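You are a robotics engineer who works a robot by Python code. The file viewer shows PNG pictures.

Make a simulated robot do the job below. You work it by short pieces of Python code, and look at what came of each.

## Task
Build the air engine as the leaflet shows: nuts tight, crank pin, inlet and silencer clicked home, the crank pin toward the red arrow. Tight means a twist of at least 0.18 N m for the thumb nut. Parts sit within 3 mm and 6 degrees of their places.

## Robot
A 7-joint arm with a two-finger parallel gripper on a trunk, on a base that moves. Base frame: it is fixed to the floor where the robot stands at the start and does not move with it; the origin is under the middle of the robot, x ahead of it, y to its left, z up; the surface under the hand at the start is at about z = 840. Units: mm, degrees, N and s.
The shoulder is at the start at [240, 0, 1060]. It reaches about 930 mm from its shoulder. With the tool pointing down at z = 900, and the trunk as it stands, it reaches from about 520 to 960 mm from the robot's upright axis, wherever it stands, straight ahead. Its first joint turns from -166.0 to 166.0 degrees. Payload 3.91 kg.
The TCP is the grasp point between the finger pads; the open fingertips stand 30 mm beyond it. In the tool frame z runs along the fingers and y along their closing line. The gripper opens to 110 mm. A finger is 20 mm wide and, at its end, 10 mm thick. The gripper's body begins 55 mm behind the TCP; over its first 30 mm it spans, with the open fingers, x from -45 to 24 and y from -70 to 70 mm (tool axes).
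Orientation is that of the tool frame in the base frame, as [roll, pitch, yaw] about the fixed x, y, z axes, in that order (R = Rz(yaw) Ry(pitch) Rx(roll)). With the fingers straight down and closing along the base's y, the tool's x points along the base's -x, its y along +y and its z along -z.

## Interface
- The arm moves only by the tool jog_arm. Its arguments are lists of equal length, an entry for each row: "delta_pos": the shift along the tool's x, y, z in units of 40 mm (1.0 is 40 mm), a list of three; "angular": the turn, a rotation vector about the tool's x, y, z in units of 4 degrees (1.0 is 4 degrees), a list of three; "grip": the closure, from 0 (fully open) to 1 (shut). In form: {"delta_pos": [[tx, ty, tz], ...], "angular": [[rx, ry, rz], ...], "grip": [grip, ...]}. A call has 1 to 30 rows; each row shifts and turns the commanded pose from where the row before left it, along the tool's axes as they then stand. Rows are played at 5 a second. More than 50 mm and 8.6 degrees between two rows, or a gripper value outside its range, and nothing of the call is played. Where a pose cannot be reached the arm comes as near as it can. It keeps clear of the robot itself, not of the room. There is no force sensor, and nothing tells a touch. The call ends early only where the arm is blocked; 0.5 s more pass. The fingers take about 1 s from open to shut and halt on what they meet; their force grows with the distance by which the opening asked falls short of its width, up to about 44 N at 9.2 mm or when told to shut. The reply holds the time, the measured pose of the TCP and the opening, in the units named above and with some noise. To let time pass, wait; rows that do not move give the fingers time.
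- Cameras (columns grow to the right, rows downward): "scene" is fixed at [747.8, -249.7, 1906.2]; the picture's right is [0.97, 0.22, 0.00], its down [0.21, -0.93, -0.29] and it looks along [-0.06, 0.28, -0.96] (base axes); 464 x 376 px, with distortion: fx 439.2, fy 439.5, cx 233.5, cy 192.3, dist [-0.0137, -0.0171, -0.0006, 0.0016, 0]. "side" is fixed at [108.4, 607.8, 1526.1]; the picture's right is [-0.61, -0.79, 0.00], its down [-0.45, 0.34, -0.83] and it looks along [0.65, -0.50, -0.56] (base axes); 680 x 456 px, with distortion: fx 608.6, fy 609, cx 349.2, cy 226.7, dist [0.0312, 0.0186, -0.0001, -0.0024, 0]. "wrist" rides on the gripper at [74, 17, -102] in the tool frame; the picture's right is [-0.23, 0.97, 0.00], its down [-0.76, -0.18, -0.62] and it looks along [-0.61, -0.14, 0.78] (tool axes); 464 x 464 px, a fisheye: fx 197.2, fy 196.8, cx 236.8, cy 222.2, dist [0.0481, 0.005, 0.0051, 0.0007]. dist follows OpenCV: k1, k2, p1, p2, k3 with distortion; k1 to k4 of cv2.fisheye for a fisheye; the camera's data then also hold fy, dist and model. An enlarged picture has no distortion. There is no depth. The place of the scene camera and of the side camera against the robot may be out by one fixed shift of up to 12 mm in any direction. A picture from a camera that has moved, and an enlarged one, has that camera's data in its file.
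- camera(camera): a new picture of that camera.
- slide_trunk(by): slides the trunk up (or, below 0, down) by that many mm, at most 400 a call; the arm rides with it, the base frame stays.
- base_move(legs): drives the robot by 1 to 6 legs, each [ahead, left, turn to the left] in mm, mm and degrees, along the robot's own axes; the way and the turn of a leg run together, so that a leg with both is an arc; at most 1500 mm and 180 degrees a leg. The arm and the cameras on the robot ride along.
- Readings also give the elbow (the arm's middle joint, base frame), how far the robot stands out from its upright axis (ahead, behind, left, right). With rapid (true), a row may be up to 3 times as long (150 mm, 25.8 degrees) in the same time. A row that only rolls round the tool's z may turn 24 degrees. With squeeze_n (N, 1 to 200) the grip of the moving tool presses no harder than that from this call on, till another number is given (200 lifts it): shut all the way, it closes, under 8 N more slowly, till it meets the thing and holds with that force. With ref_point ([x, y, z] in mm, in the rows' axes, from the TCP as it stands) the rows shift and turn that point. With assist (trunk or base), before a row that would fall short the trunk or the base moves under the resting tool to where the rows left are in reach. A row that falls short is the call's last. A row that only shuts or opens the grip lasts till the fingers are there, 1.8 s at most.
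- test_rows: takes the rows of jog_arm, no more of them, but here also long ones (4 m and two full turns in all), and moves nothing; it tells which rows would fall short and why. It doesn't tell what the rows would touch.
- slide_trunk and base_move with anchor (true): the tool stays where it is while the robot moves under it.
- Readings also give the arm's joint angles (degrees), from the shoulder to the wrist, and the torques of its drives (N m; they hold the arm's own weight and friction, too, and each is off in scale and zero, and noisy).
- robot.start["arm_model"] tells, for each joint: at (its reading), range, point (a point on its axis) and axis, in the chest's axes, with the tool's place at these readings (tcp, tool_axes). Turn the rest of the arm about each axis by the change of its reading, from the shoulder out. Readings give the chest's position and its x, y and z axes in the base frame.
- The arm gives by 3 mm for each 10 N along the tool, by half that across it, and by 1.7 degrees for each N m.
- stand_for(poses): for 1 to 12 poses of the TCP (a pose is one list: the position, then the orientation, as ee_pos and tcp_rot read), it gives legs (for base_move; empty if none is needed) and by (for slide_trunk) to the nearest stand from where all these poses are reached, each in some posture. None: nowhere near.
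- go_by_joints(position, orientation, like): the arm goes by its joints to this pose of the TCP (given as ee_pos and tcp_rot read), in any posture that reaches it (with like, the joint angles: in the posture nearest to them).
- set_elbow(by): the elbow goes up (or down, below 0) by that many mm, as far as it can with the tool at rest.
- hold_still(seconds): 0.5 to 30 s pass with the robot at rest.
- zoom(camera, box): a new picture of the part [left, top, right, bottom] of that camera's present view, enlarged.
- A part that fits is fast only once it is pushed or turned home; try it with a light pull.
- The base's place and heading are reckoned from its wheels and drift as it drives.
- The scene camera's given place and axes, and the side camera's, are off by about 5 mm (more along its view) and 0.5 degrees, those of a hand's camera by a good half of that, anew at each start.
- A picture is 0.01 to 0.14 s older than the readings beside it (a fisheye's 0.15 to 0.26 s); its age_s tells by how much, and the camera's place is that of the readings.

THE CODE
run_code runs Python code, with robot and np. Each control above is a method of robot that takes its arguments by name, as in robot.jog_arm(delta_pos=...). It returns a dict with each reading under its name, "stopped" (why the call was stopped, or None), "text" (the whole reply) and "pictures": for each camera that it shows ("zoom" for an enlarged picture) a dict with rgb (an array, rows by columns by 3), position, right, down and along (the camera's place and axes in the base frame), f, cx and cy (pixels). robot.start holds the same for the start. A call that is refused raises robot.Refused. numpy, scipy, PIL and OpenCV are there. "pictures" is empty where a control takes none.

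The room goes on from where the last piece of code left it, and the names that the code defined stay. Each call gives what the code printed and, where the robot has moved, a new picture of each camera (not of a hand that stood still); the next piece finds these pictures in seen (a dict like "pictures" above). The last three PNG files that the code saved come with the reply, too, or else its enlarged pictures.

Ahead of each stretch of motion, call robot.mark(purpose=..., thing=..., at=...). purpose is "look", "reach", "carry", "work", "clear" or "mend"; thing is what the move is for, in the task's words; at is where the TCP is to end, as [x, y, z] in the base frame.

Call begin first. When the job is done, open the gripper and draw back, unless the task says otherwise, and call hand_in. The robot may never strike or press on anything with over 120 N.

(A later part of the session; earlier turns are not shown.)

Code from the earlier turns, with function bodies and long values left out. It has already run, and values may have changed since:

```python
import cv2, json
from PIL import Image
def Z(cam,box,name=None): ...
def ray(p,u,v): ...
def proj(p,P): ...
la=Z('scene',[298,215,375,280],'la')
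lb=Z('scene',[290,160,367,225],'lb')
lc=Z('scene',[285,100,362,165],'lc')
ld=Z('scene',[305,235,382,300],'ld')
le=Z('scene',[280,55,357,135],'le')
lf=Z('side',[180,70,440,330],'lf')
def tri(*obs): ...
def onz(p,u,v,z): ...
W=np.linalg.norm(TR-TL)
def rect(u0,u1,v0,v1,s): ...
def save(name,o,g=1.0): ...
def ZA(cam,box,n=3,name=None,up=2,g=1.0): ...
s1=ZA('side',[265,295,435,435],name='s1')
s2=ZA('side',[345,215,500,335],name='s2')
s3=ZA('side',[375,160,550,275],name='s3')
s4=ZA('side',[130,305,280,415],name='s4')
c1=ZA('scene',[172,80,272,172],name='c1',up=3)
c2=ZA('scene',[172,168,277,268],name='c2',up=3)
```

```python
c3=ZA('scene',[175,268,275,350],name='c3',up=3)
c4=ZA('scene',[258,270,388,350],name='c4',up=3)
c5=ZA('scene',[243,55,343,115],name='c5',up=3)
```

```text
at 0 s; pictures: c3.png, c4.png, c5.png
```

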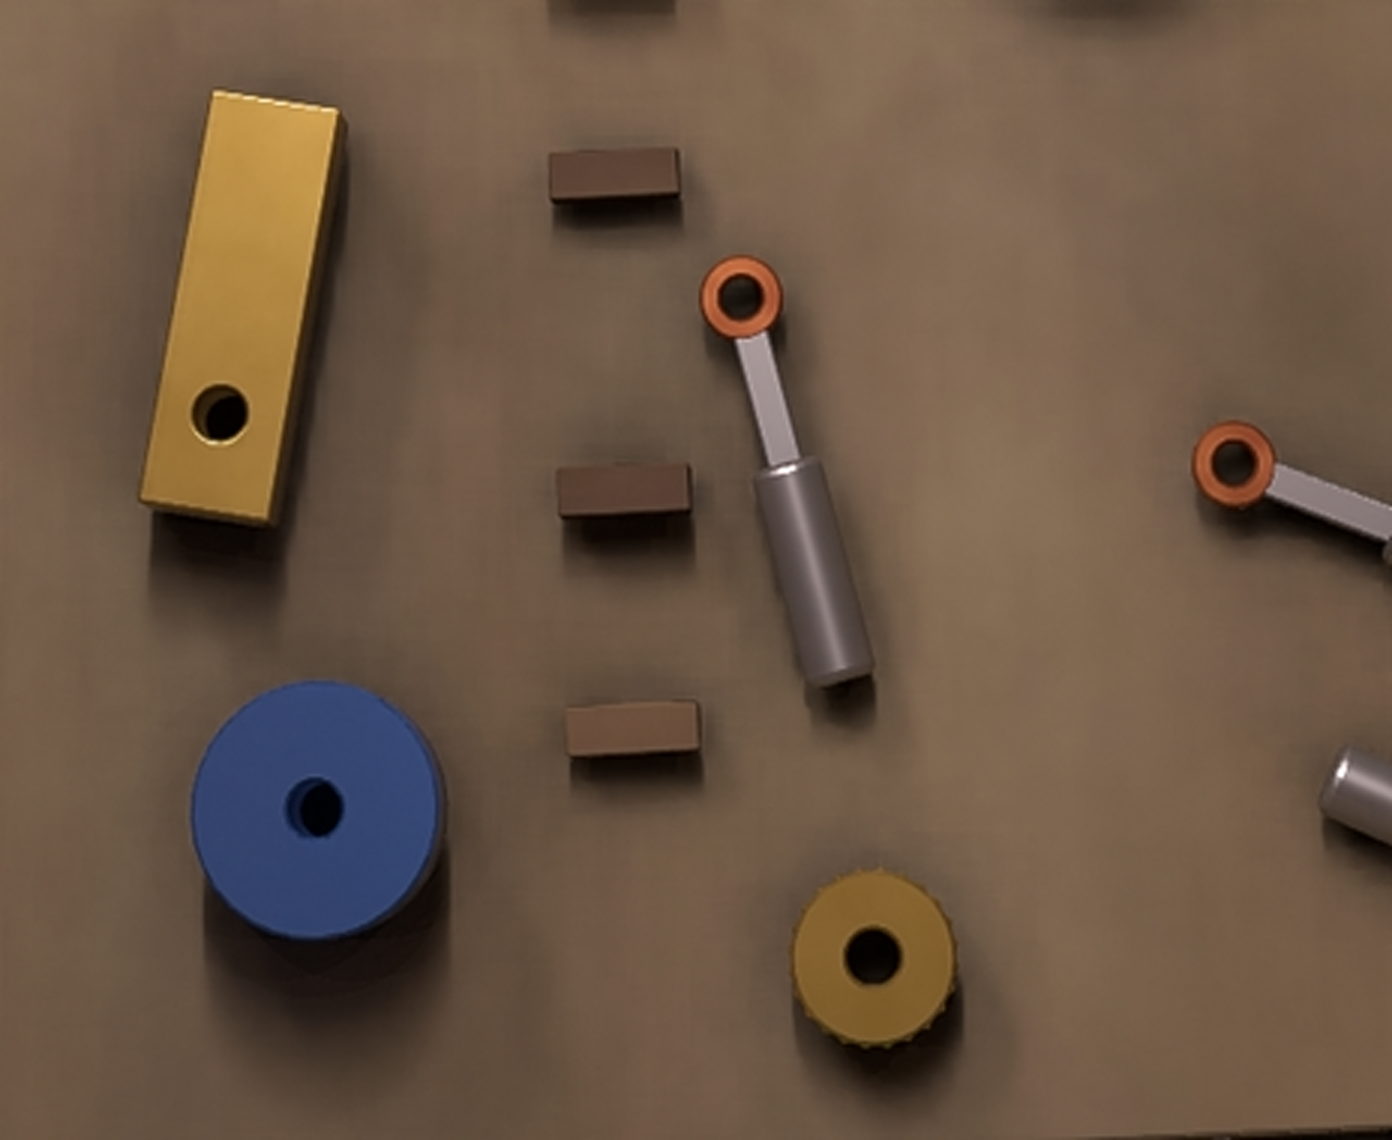

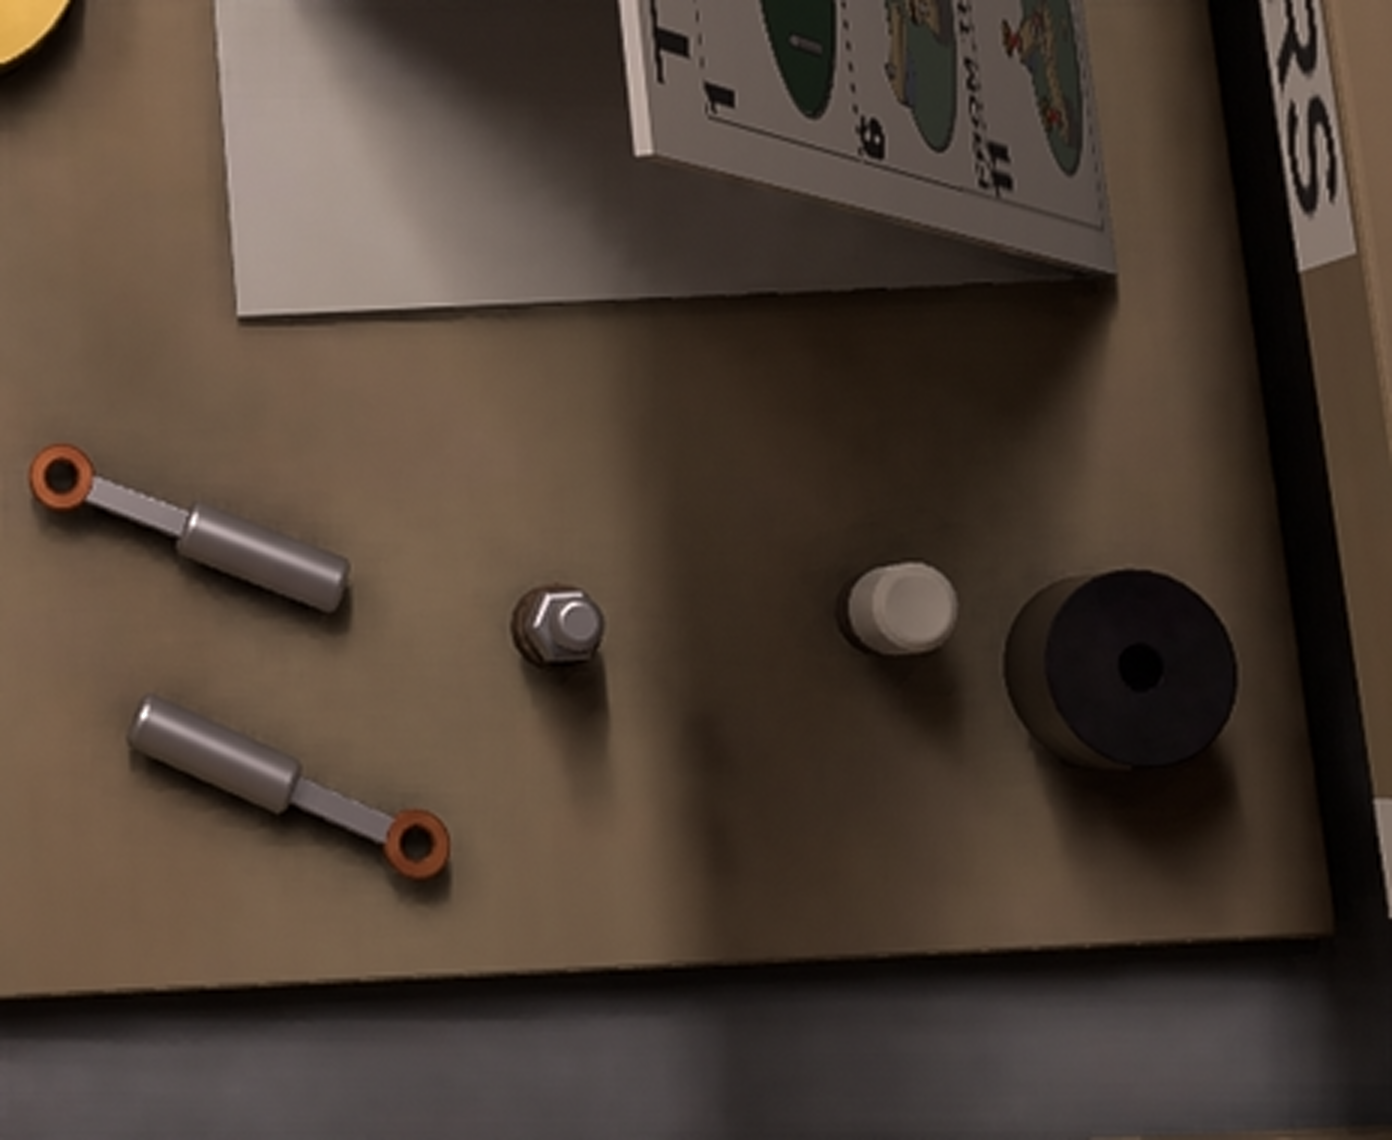

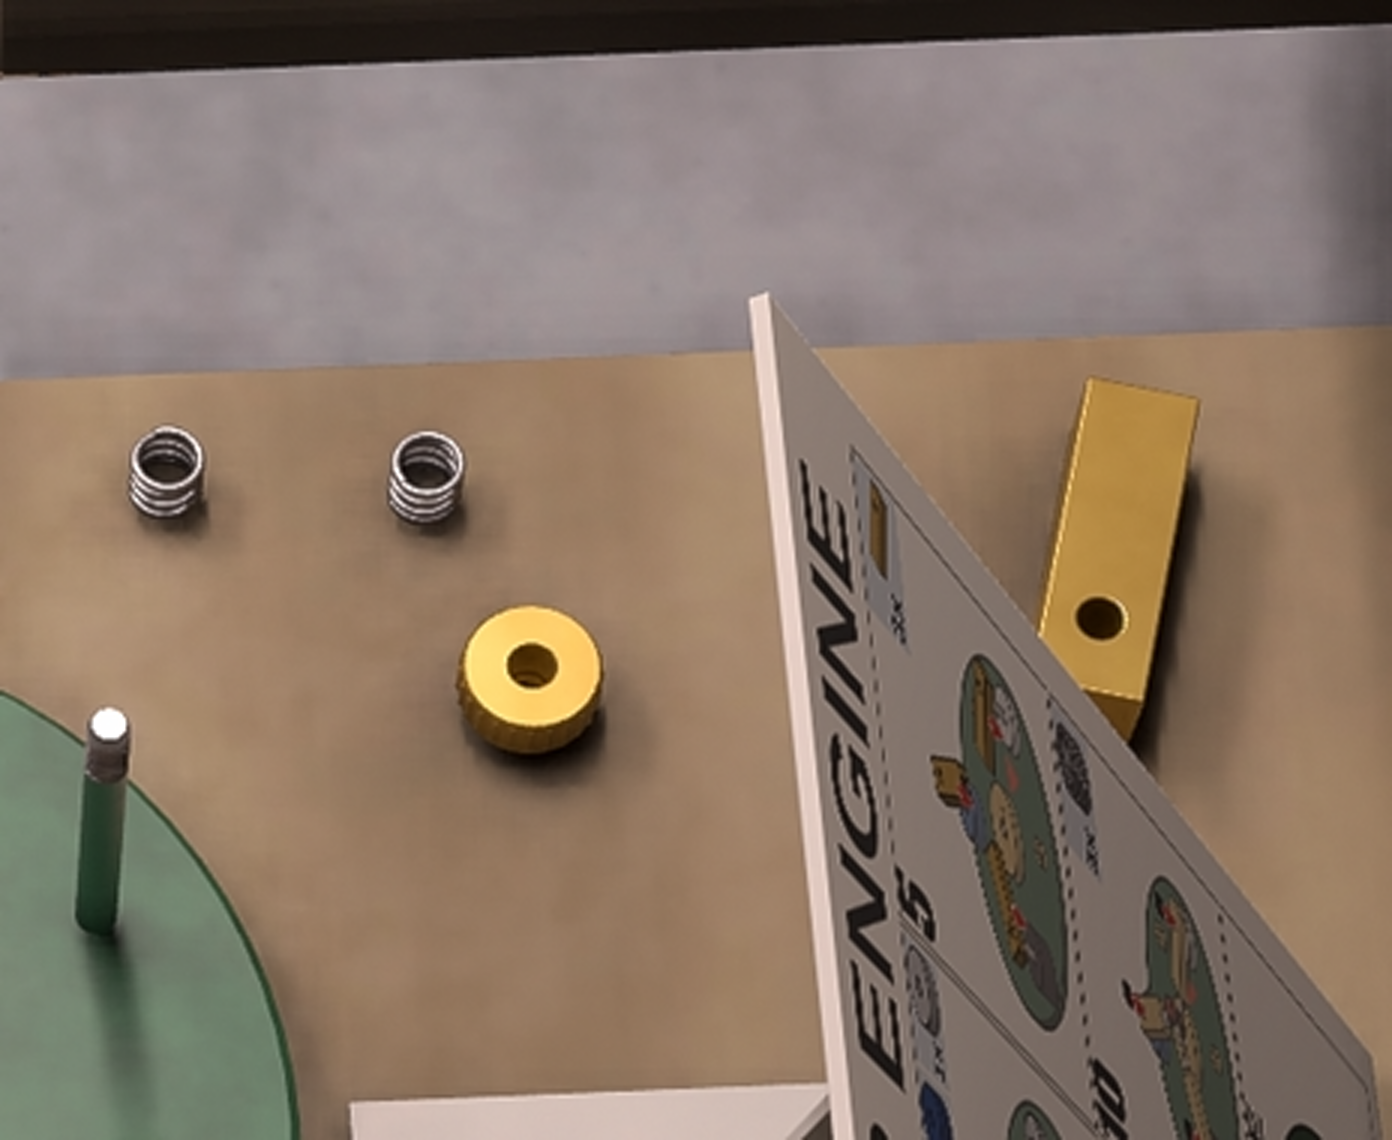

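```python
w1=ZA('wrist',[225,115,345,235],name='w1',up=3)
w2=ZA('wrist',[115,150,265,260],name='w2',up=3)
h1=ZA('side',[420,0,680,240],name='h1',up=2)
for p in (w1,w2): print({a:b for a,b in p.items() if a!='rgb'},p['rgb'].shape)
```

```text
{'position': array([ 392.9,  131.5, 1292.1]), 'right': array([2.269e-01, 9.739e-01, 4.000e-04]), 'down': array([ 0.7612, -0.1776,  0.6238]), 'along': array([ 0.6076, -0.1413, -0.7817]), 'f': 1909.5, 'cx': 126.39999999999999, 'cy': 1256.1999999999998, 'age_s': 0.241} (1392, 1392, 3)
{'position': array([ 392.9,  131.5, 1292.1]), 'right': array([2.269e-01, 9.739e-01, 4.000e-04]), 'down': array([ 0.7612, -0.1776,  0.6238]), 'along': array([ 0.6076, -0.1413, -0.7817]), 'f': 1590.8999999999999, 'cx': 1154.1999999999998, 'cy': 865.5999999999999, 'age_s': 0.241} (1392, 1392, 3)
at 0 s; pictures: w1.png, w2.png, h1.png
```

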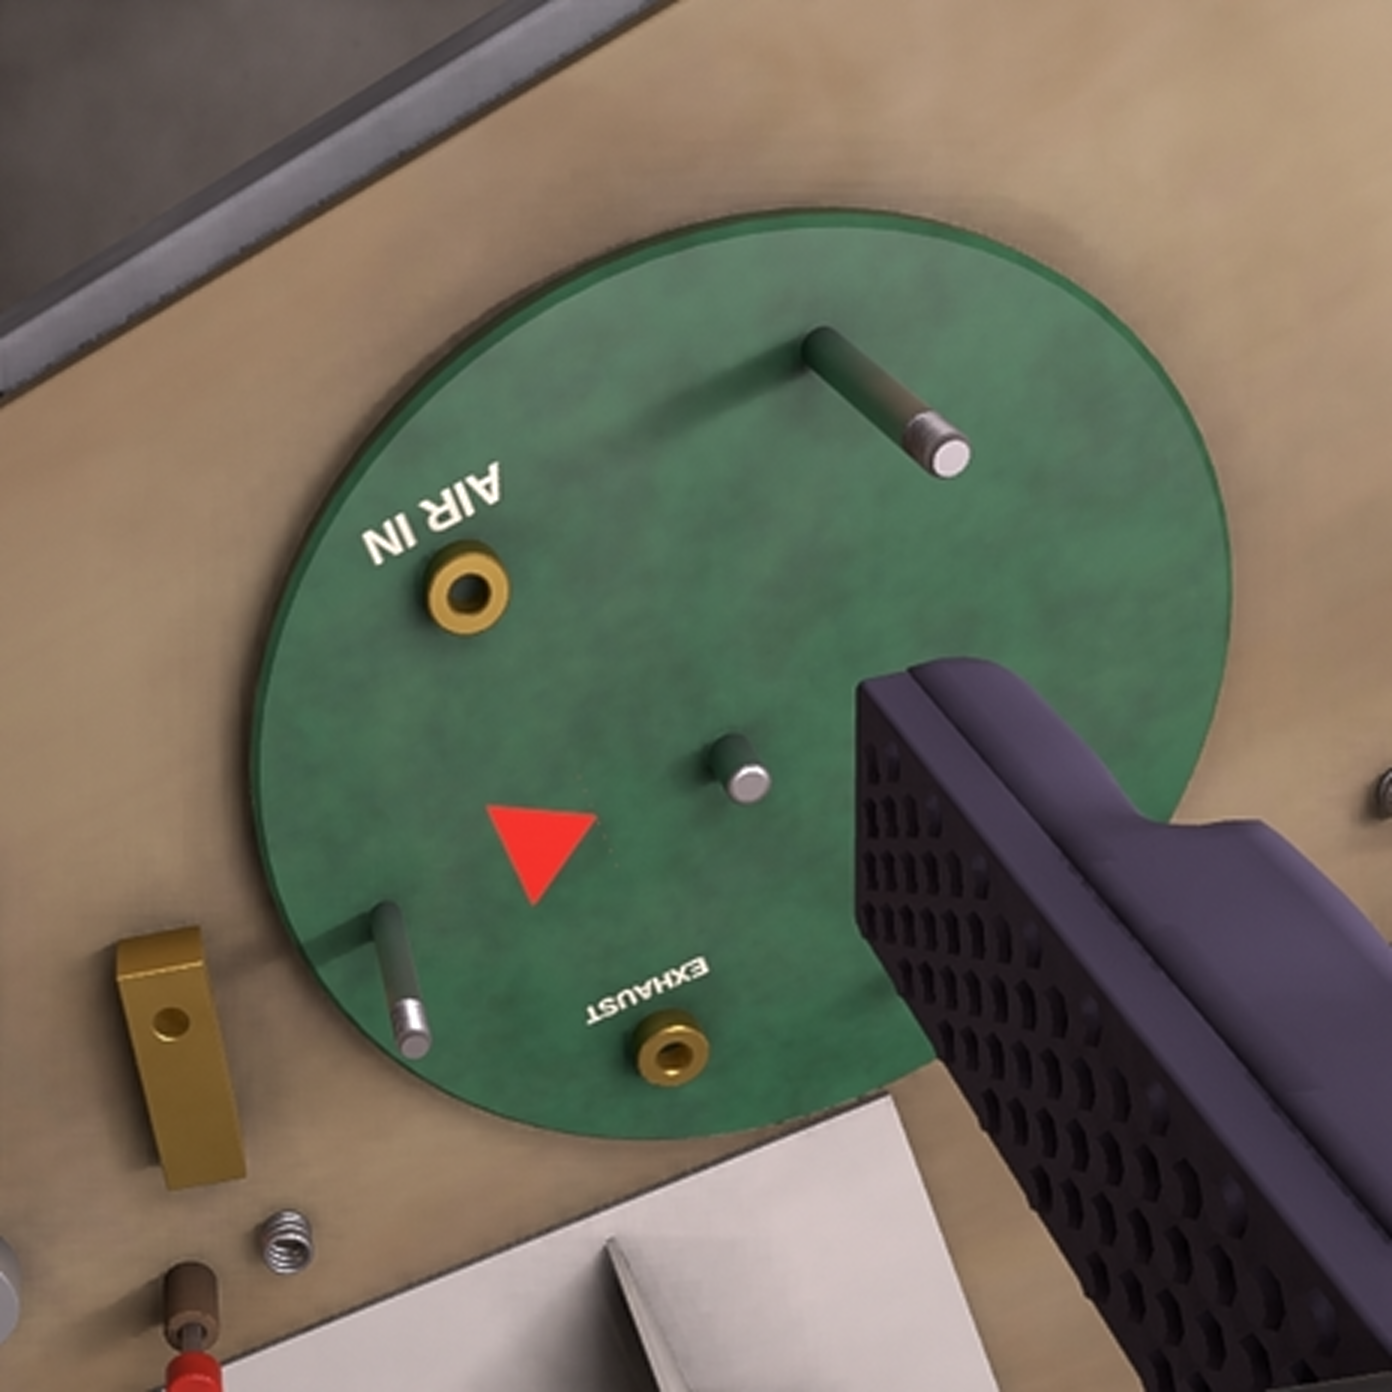

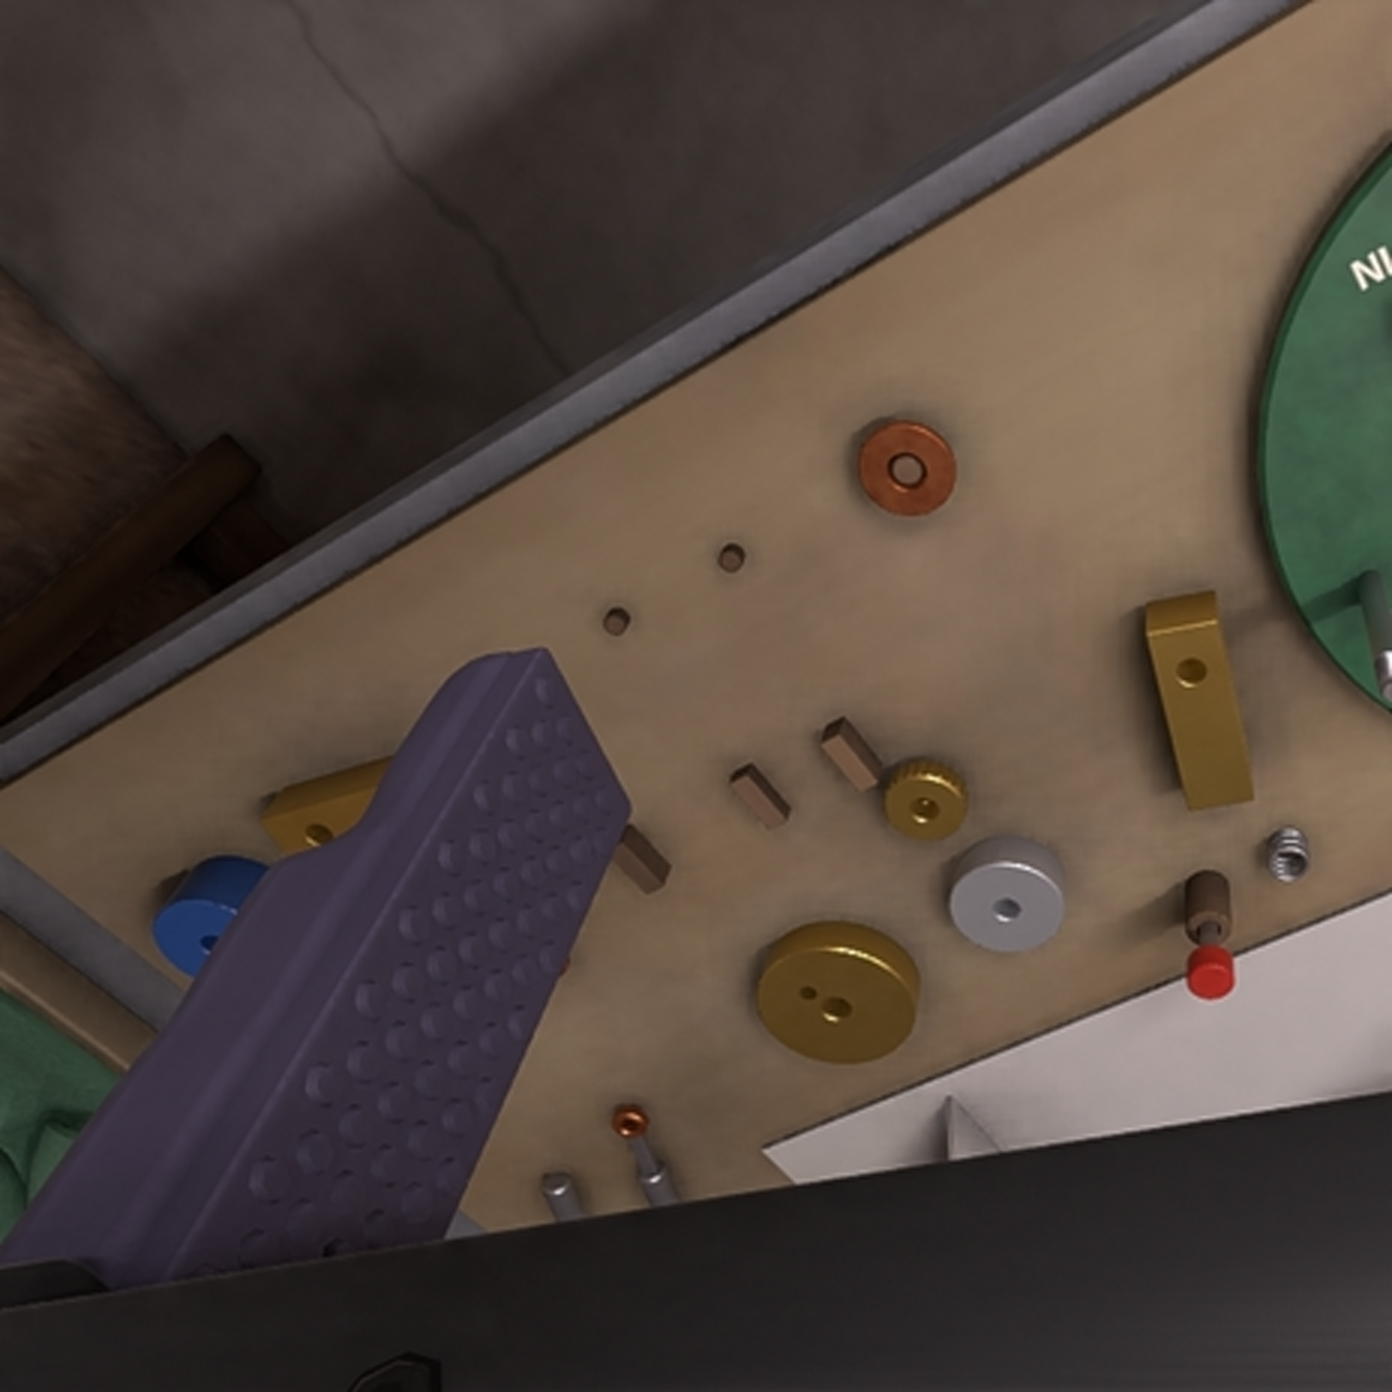

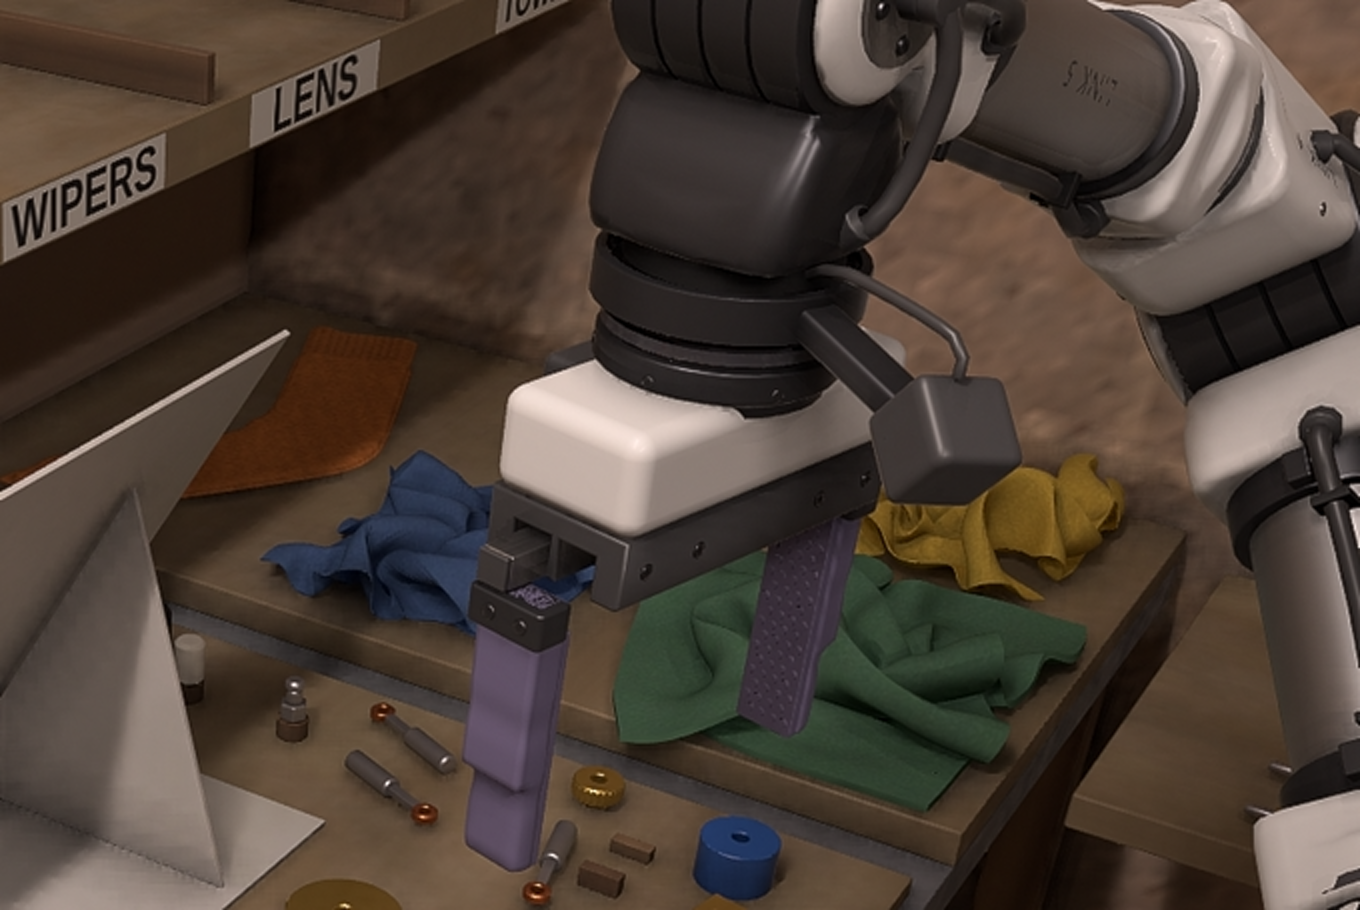

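```python
for i in range(4):
    r=robot.camera(camera='wrist')
    print({k:v for k,v in r.items() if k not in('pictures',)}, r['pictures']['wrist']['position'], r['pictures']['wrist']['along'])
print([m for m in dir(robot) if not m.startswith('_')])
```

```text
{'stopped': None, 'text': 'taken', 'taken': ''} [ 392.9  131.5 1292.1] [ 0.6076 -0.1413 -0.7817]
{'stopped': None, 'text': 'taken', 'taken': ''} [ 392.9  131.5 1292.1] [ 0.6076 -0.1413 -0.7817]
{'stopped': None, 'text': 'taken', 'taken': ''} [ 392.9  131.5 1292.1] [ 0.6076 -0.1413 -0.7817]
{'stopped': None, 'text': 'taken', 'taken': ''} [ 392.9  131.5 1292.1] [ 0.6076 -0.1413 -0.7817]
['Refused', 'start']
at 0 s; pictures: none, as the robot has not moved
```

```python
from scipy.spatial.transform import Rotation as Rot
from scipy.optimize import least_squares
for p in (s1,s2,s3,s4,h1,lf): p['cam']='side'
for p in (c1,c2,c3,c4,c5,la,lb,lc,ld,le): p['cam']='scene'
for p in (w1,w2): p['cam']='wrist'; p['pose']=0
OBS=[]
def add(p,**kw):
    for k,(u,v) in kw.items(): OBS.append((p,k,float(u),float(v)))
add(s1,K=(857,463),B=(271,177),S=(904,24),C=(677,380),air=(1029,437),exh=(545,185),t0=(763,353),tL=(871,325),tR=(765,270),lc1=(243,266))
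add(c1,K=(283,207),B=(1053,199),S=(697,845),C=(686,533),air=(365,738),exh=(1023,710),t0=(696,716),tL=(626,820),tR=(773,812),lc1=(1269,538))
add(w1,K=(950,457),S=(414,1045),C=(749,782),air=(467,593),exh=(673,1055),t0=(598,817),tL=(486,804),tR=(534,907),lc1=(889,1095),cylA=(170,1023))
add(s2,cylA=(544,683),crank=(713,192),chole=(761,201),silver=(576,365),nut1=(758,445),washer=(1028,784),pin=(306,317),spr1=(230,531),peg1=(1164,638),peg2=(1252,532),peg3=(1336,432),lc2=(675,13),cA1=(428,540),cA2=(353,577),cA3=(555,744),cA4=(631,704))
add(c2,cylA=(678,131),crank=(1026,952),chole=(972,975),silver=(955,578),nut1=(731,602),washer=(253,345),pin=(1120,256),spr1=(1084,166),peg1=(260,647),peg2=(263,856),peg3=(266,1069),cA1=(897,234),cA2=(921,143),cA3=(623,70),cA4=(597,156))
add(w2,washer=(907,469),peg1=(732,560),peg2=(617,624),nut1=(925,808),silver=(1007,909),crank=(836,1007),chole=(808,993),cylA=(1190,670),pin=(1212,978),spr1=(1290,866),eye2=(630,1123),lc2=(763,1151))
add(s3,eye1=(797,588),eye2=(568,428),eye3=(482,222),nut2=(924,360),blue=(1212,481),cylB=(1162,640),inlet=(304,162),sil=(89,83),cB1=(994,709),cB2=(1074,748),cB3=(1239,635),cB4=(1164,597))
add(c3,eye1=(741,296),eye2=(1234,464),nut2=(873,955),blue=(314,808),cylB=(220,412),cB1=(339,109),cB2=(213,91),cB3=(140,500),cB4=(268,519))
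add(c4,eye2=(62,476),eye3=(417,844),inlet=(576,622),sil=(915,606),lc2=(238,316))
add(s4,cylC=(421,123),nut3=(835,389),spr2=(705,599),spr3=(900,749),cC1=(137,214),cC2=(184,277),cC3=(523,121),cC4=(474,61))
add(c5,cylC=(1102,618),nut3=(532,665),spr2=(428,461),spr3=(167,455),cC1=(1199,399),cC2=(1089,379),cC4=(1143,702))
def corr(p,x):
    # x: 3 shift (camera axes), 3 rot (camera axes, deg)
    M=np.stack([p['right'],p['down'],p['along']],1)
    U,_,Vt=np.linalg.svd(M);M=U@Vt
    M2=M@Rot.from_rotvec(np.radians(x[3:6])).as_matrix()
    q=dict(p);q['position']=p['position']+M@x[:3];q['right'],q['down'],q['along']=M2.T
    return q
CAL={'scene':np.zeros(6),'side':np.zeros(6),'wrist':np.zeros(6)}
PT={}
LEVEL=[['t0','tL','tR'],['air','exh'],['cylA','cylB','cylC','cA1','cA2','cA3','cA4','cB1','cB2','cB3','cB4','cC1','cC2','cC4'],['nut1','nut2','nut3'],['spr1','spr2','spr3'],['peg1','peg2','peg3'],['lc1','lc2'],['crank','chole']]
def BA(verbose=True):
    names=sorted({o[1] for o in OBS}); names=[n for n in names if len({(o[0]['cam'],o[0].get('pose')) for o in OBS if o[1]==n})>1]
    ob=[o for o in OBS if o[1] in names]
    poses=sorted({o[0]['pose'] for o in ob if o[0]['cam']=='wrist'})
    X0=[PT[n] if n in PT else tri(*[(o[0],o[2],o[3]) for o in ob if o[1]==n])[0] for n in names]
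    x0=np.concatenate([CAL['scene'],CAL['side'],CAL['wrist'],np.zeros(6*len(poses)),np.ravel(X0)])
    ix={n:i for i,n in enumerate(names)}
    pics={}
    for j,o in enumerate(ob): pics.setdefault(id(o[0]),[o[0],[]])[1].append(j)
    def res(x,split=False):
        c={'scene':x[:6],'side':x[6:12],'wrist':x[12:18]};pn=x[18:18+6*len(poses)].reshape(-1,6);X=x[18+6*len(poses):].reshape(-1,3)
        e=np.zeros((len(ob),2))
        for p,js in pics.values():
            cc=c[p['cam']]+(pn[poses.index(p['pose'])] if p['cam']=='wrist' else 0)
            q=corr(p,cc)
            e[js]=proj(q,X[[ix[ob[j][1]] for j in js]])-np.array([ob[j][2:4] for j in js])
        if split: return e
        r=[e.ravel()/1.2,c['scene']/np.array([9,9,9,.5,.5,.5]),c['side']/np.array([9,9,9,.5,.5,.5]),c['wrist']/np.array([2.5,2.5,2.5,.3,.3,.3]),(pn/np.array([.25,.25,.25,.05,.05,.05])).ravel()]
        for L in LEVEL:
            z=X[[ix[n] for n in L if n in ix],2]; r.append((z-z.mean())/0.2)
        return np.concatenate(r)
    s=least_squares(res,x0,loss='soft_l1',f_scale=2,x_scale='jac')
    x=s.x;CAL['scene'],CAL['side'],CAL['wrist']=x[:6],x[6:12],x[12:18]
    global PN; PN=dict(zip(poses,x[18:18+6*len(poses)].reshape(-1,6)))
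    for n,X in zip(names,x[18+6*len(poses):].reshape(-1,3)): PT[n]=X
    e=res(x,True)
    if verbose:
        print({k:v.round(2) for k,v in CAL.items()},'rms',np.sqrt((e**2).mean()).round(2))
        print('big',[(o[0]['cam'],o[0].get('pose'),o[1],ee.round(1).tolist()) for o,ee in zip(ob,e) if np.abs(ee).max()>3.5])
np.set_printoptions(suppress=True,precision=2,linewidth=150)
BA()
for n in PT: print(n,PT[n].round(1))
```

```text
{'scene': array([-0.06,  5.83,  3.22,  0.4 , -0.07, -0.4 ]), 'side': array([-1.45, -3.31, -1.15,  0.12,  0.07,  0.08]), 'wrist': array([ 0.23, -0.13, -0.24,  0.42, -0.2 , -0.08])} rms 0.63
big []
B [664.7 289.7 936.3]
C [603.5 226.3 884.3]
K [518.1 248.  945.3]
S [627.6 141.8 926.9]
air [549.2 170.2 875.6]
blue [ 669.9 -267.8  877.4]
cA1 [694.1  71.6 871.3]
cA2 [694.6  93.  871.3]
cA3 [627.5  94.3 871.3]
cA4 [626.7  73.6 871.5]
cB1 [ 645.  -158.5  871.3]
cB2 [ 623.6 -160.6  871.4]
cB3 [ 629.1 -227.6  871.3]
cB4 [ 650.3 -225.8  871.3]
cC1 [848.5 443.6 871.3]
cC2 [827.2 443.1 871.3]
cC4 [849.2 376.1 871.3]
chole [745.4 -80.9 867.8]
crank [755.1 -73.7 867.8]
cylA [642.7  83.3 871.4]
cylB [ 638.4 -211.   871.4]
cylC [838.6 391.8 871.5]
exh [679.2 207.3 875.6]
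eye1 [ 717.3 -172.   859.8]
eye2 [ 803.6 -179.7  859.4]
eye3 [ 892.6 -236.2  859.5]
inlet [ 912.8 -185.7  887.2]
lc1 [719.8 267.7 854.3]
lc2 [ 834.3 -136.9  854.3]
nut1 [678.1 -14.7 865.8]
nut2 [ 762.7 -269.2  865.9]
nut3 [734.7 360.4 865.8]
peg1 [581.9 -45.5 857.4]
peg2 [594.3 -88.9 857.3]
peg3 [ 606.5 -132.2  857.4]
pin [742.2  67.9 902.1]
sil [ 980.6 -166.5  888.6]
silver [723.3   0.6 868.7]
spr1 [730.2  98.7 863.7]
spr2 [706.2 400.9 863.6]
spr3 [656.7 390.3 863.6]
t0 [612.9 194.8 865.9]
tL [604.3 169.1 865.7]
tR [633.5 177.5 865.9]
washer [563.9  17.6 863. ]
at 0 s; pictures: none, as the robot has not moved
```

```python
def CP(p): return corr(p,CAL[p['cam']]+(PN.get(p.get('pose'),0) if p['cam']=='wrist' else 0))
def T(*obs): return tri(*[(CP(p),u,v) for p,u,v in obs])
def OZ(p,u,v,z): return onz(CP(p),u,v,z)
print('TL',T((ld,89,211),(lf,515,31)));print('TR',T((le,134,48),(lf,230,194)));print('BR',T((le,343,308),(lf,146,380)))
def zfrom(p,u,v,xy):
    q=CP(p);d=ray(q,u,v);t=((np.array(xy[:2])-q['position'][:2])@d[:2])/(d[:2]@d[:2]);return (q['position']+t*d)
print(zfrom(s2,551,811,PT['cA3']),zfrom(s4,205,352,PT['cC2']),zfrom(s3,1062,814,PT['cB2']),zfrom(s4,538,195,[827.9,375.6]))
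e1=ZA('scene',[325,0,464,376],n=1,name='e1',up=3);e1['cam']='scene'
e2=ZA('side',[0,0,470,260],n=1,name='e2',up=2);e2['cam']='side'
```

```text
TL (array([ 875.4, -124. , 1116.3]), array([0.8, 0.8]))
TR (array([ 759.4,  279.5, 1117.9]), array([0.1, 0.1]))
BR (array([905.2, 319.4, 857.3]), array([1.6, 1.6]))
[627.32  94.2  852.38] [827.14 442.96 852.17] [ 623.36 -160.77  852.17] [828.02 375.98 851.94]
at 0 s; pictures: e1.png, e2.png
```

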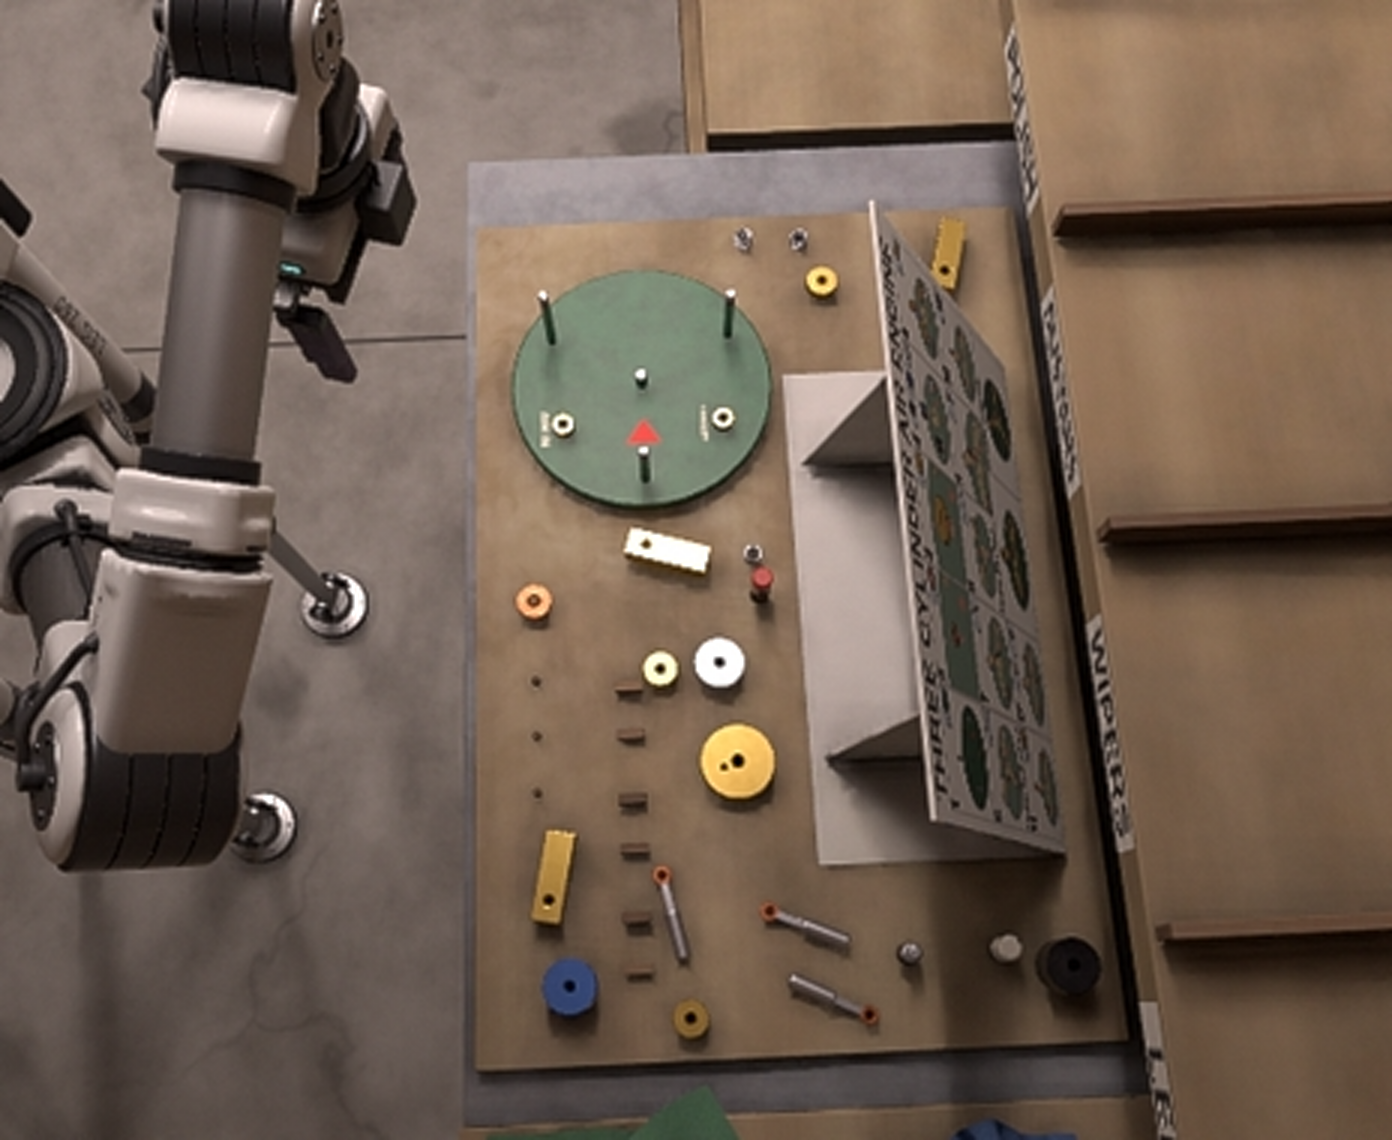

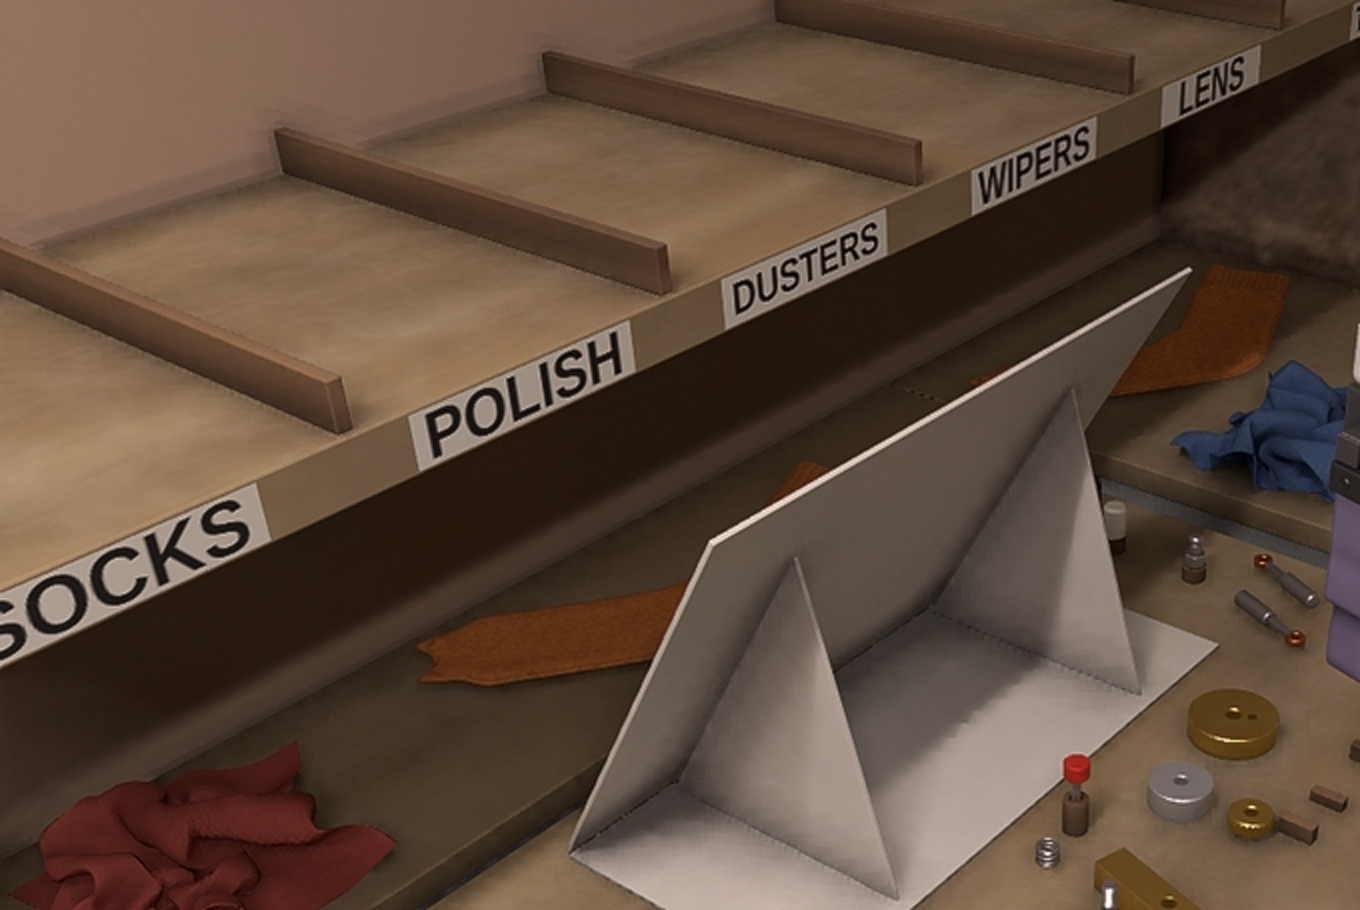

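```python
ang=np.degrees(np.arctan2(*(PT['C']-PT['S'])[[1,0]]))-90;print(ang)
d=PT['lc1']-PT['lc2'];print(np.degrees(np.arctan2(d[1],d[0]))-90)
A0=15.85
U=np.array([np.cos(np.radians(A0)),np.sin(np.radians(A0)),0]);V=np.array([-U[1],U[0],0]);EZ=np.array([0,0,1.])
def uv(P): return np.array([P@U,P@V,P[2]]).round(1)
for nm,o in dict(wipTL=((e1,1097,613),(e2,971,172)),wipBL=((e1,1085,622),(e2,974,214)),wipTR=((e1,1136,846),(e2,1098,116)),dusTL=((e1,1051,286),(e2,722,281)),dusBL=((e1,1040,303),(e2,725,329)),dusTR=((e1,1083,481),(e2,886,209))).items():
    X,r=T(*o);print(nm,X,uv(X),r)
PT['black']=OZ(c4,1141,667,852+34.5)
for n in PT: print(n,uv(PT[n]),end='; ')
print();print(uv(T((ld,89,211),(lf,515,31))[0]),uv(T((le,134,48),(lf,230,194))[0]))
print('edge',uv(OZ(e1,467,600,840)),uv(OZ(e1,478,600,852)))
am=robot.start['arm_model']
P=np.array(am['point']);print(np.linalg.norm(P[3]-P[1]),np.linalg.norm(P[5]-P[3]))
```

```text
15.949198317433883
15.813537985772186
wipTL [ 931.2   -0.9 1187.9] [ 895.5 -255.2 1187.9] [0.5 0.5]
wipBL [ 930.3   -0.4 1163.8] [ 894.8 -254.5 1163.8] [0.9 0.9]
wipTR [ 967.5 -126.  1189.3] [ 896.3 -385.5 1189.3] [1.2 1.2]
dusTL [ 875.1  198.3 1187.7] [ 896.   -48.2 1187.7] [0.3 0.3]
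dusBL [ 874.3  200.1 1162.8] [ 895.7  -46.3 1162.8] [0.2 0.2]
dusTR [ 910.9   74.7 1188.7] [ 896.7 -176.9 1188.7] [1. 1.]
B [718.6  97.1 936.3]; C [642.3  52.9 884.3]; K [566.2  97.1 945.3]; S [642.5 -35.  926.9]; air [574.8  13.7 875.6]; blue [ 571.3 -440.5  877.4]; cA1 [ 687.3 -120.7  871.3]; cA2 [ 693.6 -100.2  871.3]; cA3 [629.4 -80.6 871.3]; cA4 [ 623.  -100.4  871.5]; cB1 [ 577.2 -328.6  871.3]; cB2 [ 556.  -324.8  871.4]; cB3 [ 543.  -390.8  871.3]; cB4 [ 563.9 -394.8  871.3]; cC1 [937.4 195.  871.3]; cC2 [916.8 200.4 871.3]; cC4 [919.6 129.9 871.3]; chole [ 695.  -281.4  867.8]; crank [ 706.3 -277.1  867.8]; cylA [641.1 -95.4 871.4]; cylB [ 556.5 -377.3  871.4]; cylC [913.7 147.9 871.5]; exh [710.   13.9 875.6]; eye1 [ 643.1 -361.4  859.8]; eye2 [ 724.  -392.3  859.4]; eye3 [ 794.1 -471.   859.5]; inlet [ 827.4 -428.   887.2]; lc1 [765.5  60.9 854.3]; lc2 [ 765.2 -359.6  854.3]; nut1 [ 648.3 -199.3  865.8]; nut2 [ 660.2 -467.3  865.9]; nut3 [805.2 146.1 865.8]; peg1 [ 547.3 -202.7  857.4]; peg2 [ 547.5 -247.8  857.3]; peg3 [ 547.4 -292.8  857.4]; pin [ 732.6 -137.4  902.1]; sil [ 897.9 -428.   888.6]; silver [ 696.  -196.9  868.7]; spr1 [ 729.4 -104.5  863.7]; spr2 [788.9 192.7 863.6]; spr3 [738.3 196.1 863.6]; t0 [642.8  20.  865.9]; tL [627.5  -2.4 865.7]; tR [657.9  -2.2 865.9]; washer [ 547.3 -137.1  863. ]; black [ 944.  -442.2  886.5]; 
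[ 808.3 -358.4 1116.3] [ 806.9   61.5 1117.9]
edge [ 488.5 -126.4  840. ] [ 499.5 -130.5  852. ]
361.7031241225323 361.7420628016598
at 0 s; pictures: none, as the robot has not moved
```

```python
def Rm(rpy): return Rot.from_euler('xyz',rpy,degrees=True).as_matrix()
def rpy(R): return Rot.from_matrix(R).as_euler('xyz',degrees=True)
ST=dict(robot.start)
def toolpts(st,L): return np.array(st['ee_pos'])+np.asarray(L,float)@Rm(st['tcp_rot']).T
def circ(c,r,n=72,R=np.eye(3)):
    a=np.linspace(0,2*np.pi,n+1);return np.asarray(c)+np.stack([r*np.cos(a),r*np.sin(a),0*a],1)@R.T
def pads(st,gap=None):
    g=(gap or st['finger_gap'])/2
    return [toolpts(st,[[-10,s*g,0],[-10,s*g,30],[10,s*g,30],[10,s*g,0]]) for s in(-1,1)]
def draw(p,lines,name,col=(0,255,255),g=1.0,crop=None,sc=1,pts=()):
    im=np.ascontiguousarray(np.clip(p['rgb']*g,0,255).astype(np.uint8));q=CP(p)
    off=np.zeros(2)
    if crop is not None: im=np.ascontiguousarray(im[crop[1]:crop[3],crop[0]:crop[2]]);off=np.array(crop[:2])
    if sc!=1: im=cv2.resize(im,None,fx=sc,fy=sc,interpolation=cv2.INTER_CUBIC)
    for L in lines:
        c=col
        if isinstance(L,tuple): L,c=L
        u=(proj(q,L)-off+.5)*sc-.5
        cv2.polylines(im,[np.round(u*16).astype(np.int32)],False,c,1,cv2.LINE_AA,4)
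    for P in pts:
        u=(proj(q,P)-off+.5)*sc-.5; cv2.drawMarker(im,tuple(np.round(u).astype(int).tolist()),(255,0,255),cv2.MARKER_CROSS,11,1)
    if name: Image.fromarray(im).save(name+'.png')
    return im
f1=ZA('side',[440,150,560,235],name=None);f1['cam']='side'
a=draw(w1,pads(ST),None,crop=(750,600,1250,1100),g=1.5);b=draw(w2,pads(ST),None,crop=(300,550,800,1050),g=1.5)
Image.fromarray(np.hstack([b,a])).save('o1.png')
_=draw(f1,pads(ST),'o2',g=1.3)
```

```text
at 0 s; pictures: o1.png, o2.png
```

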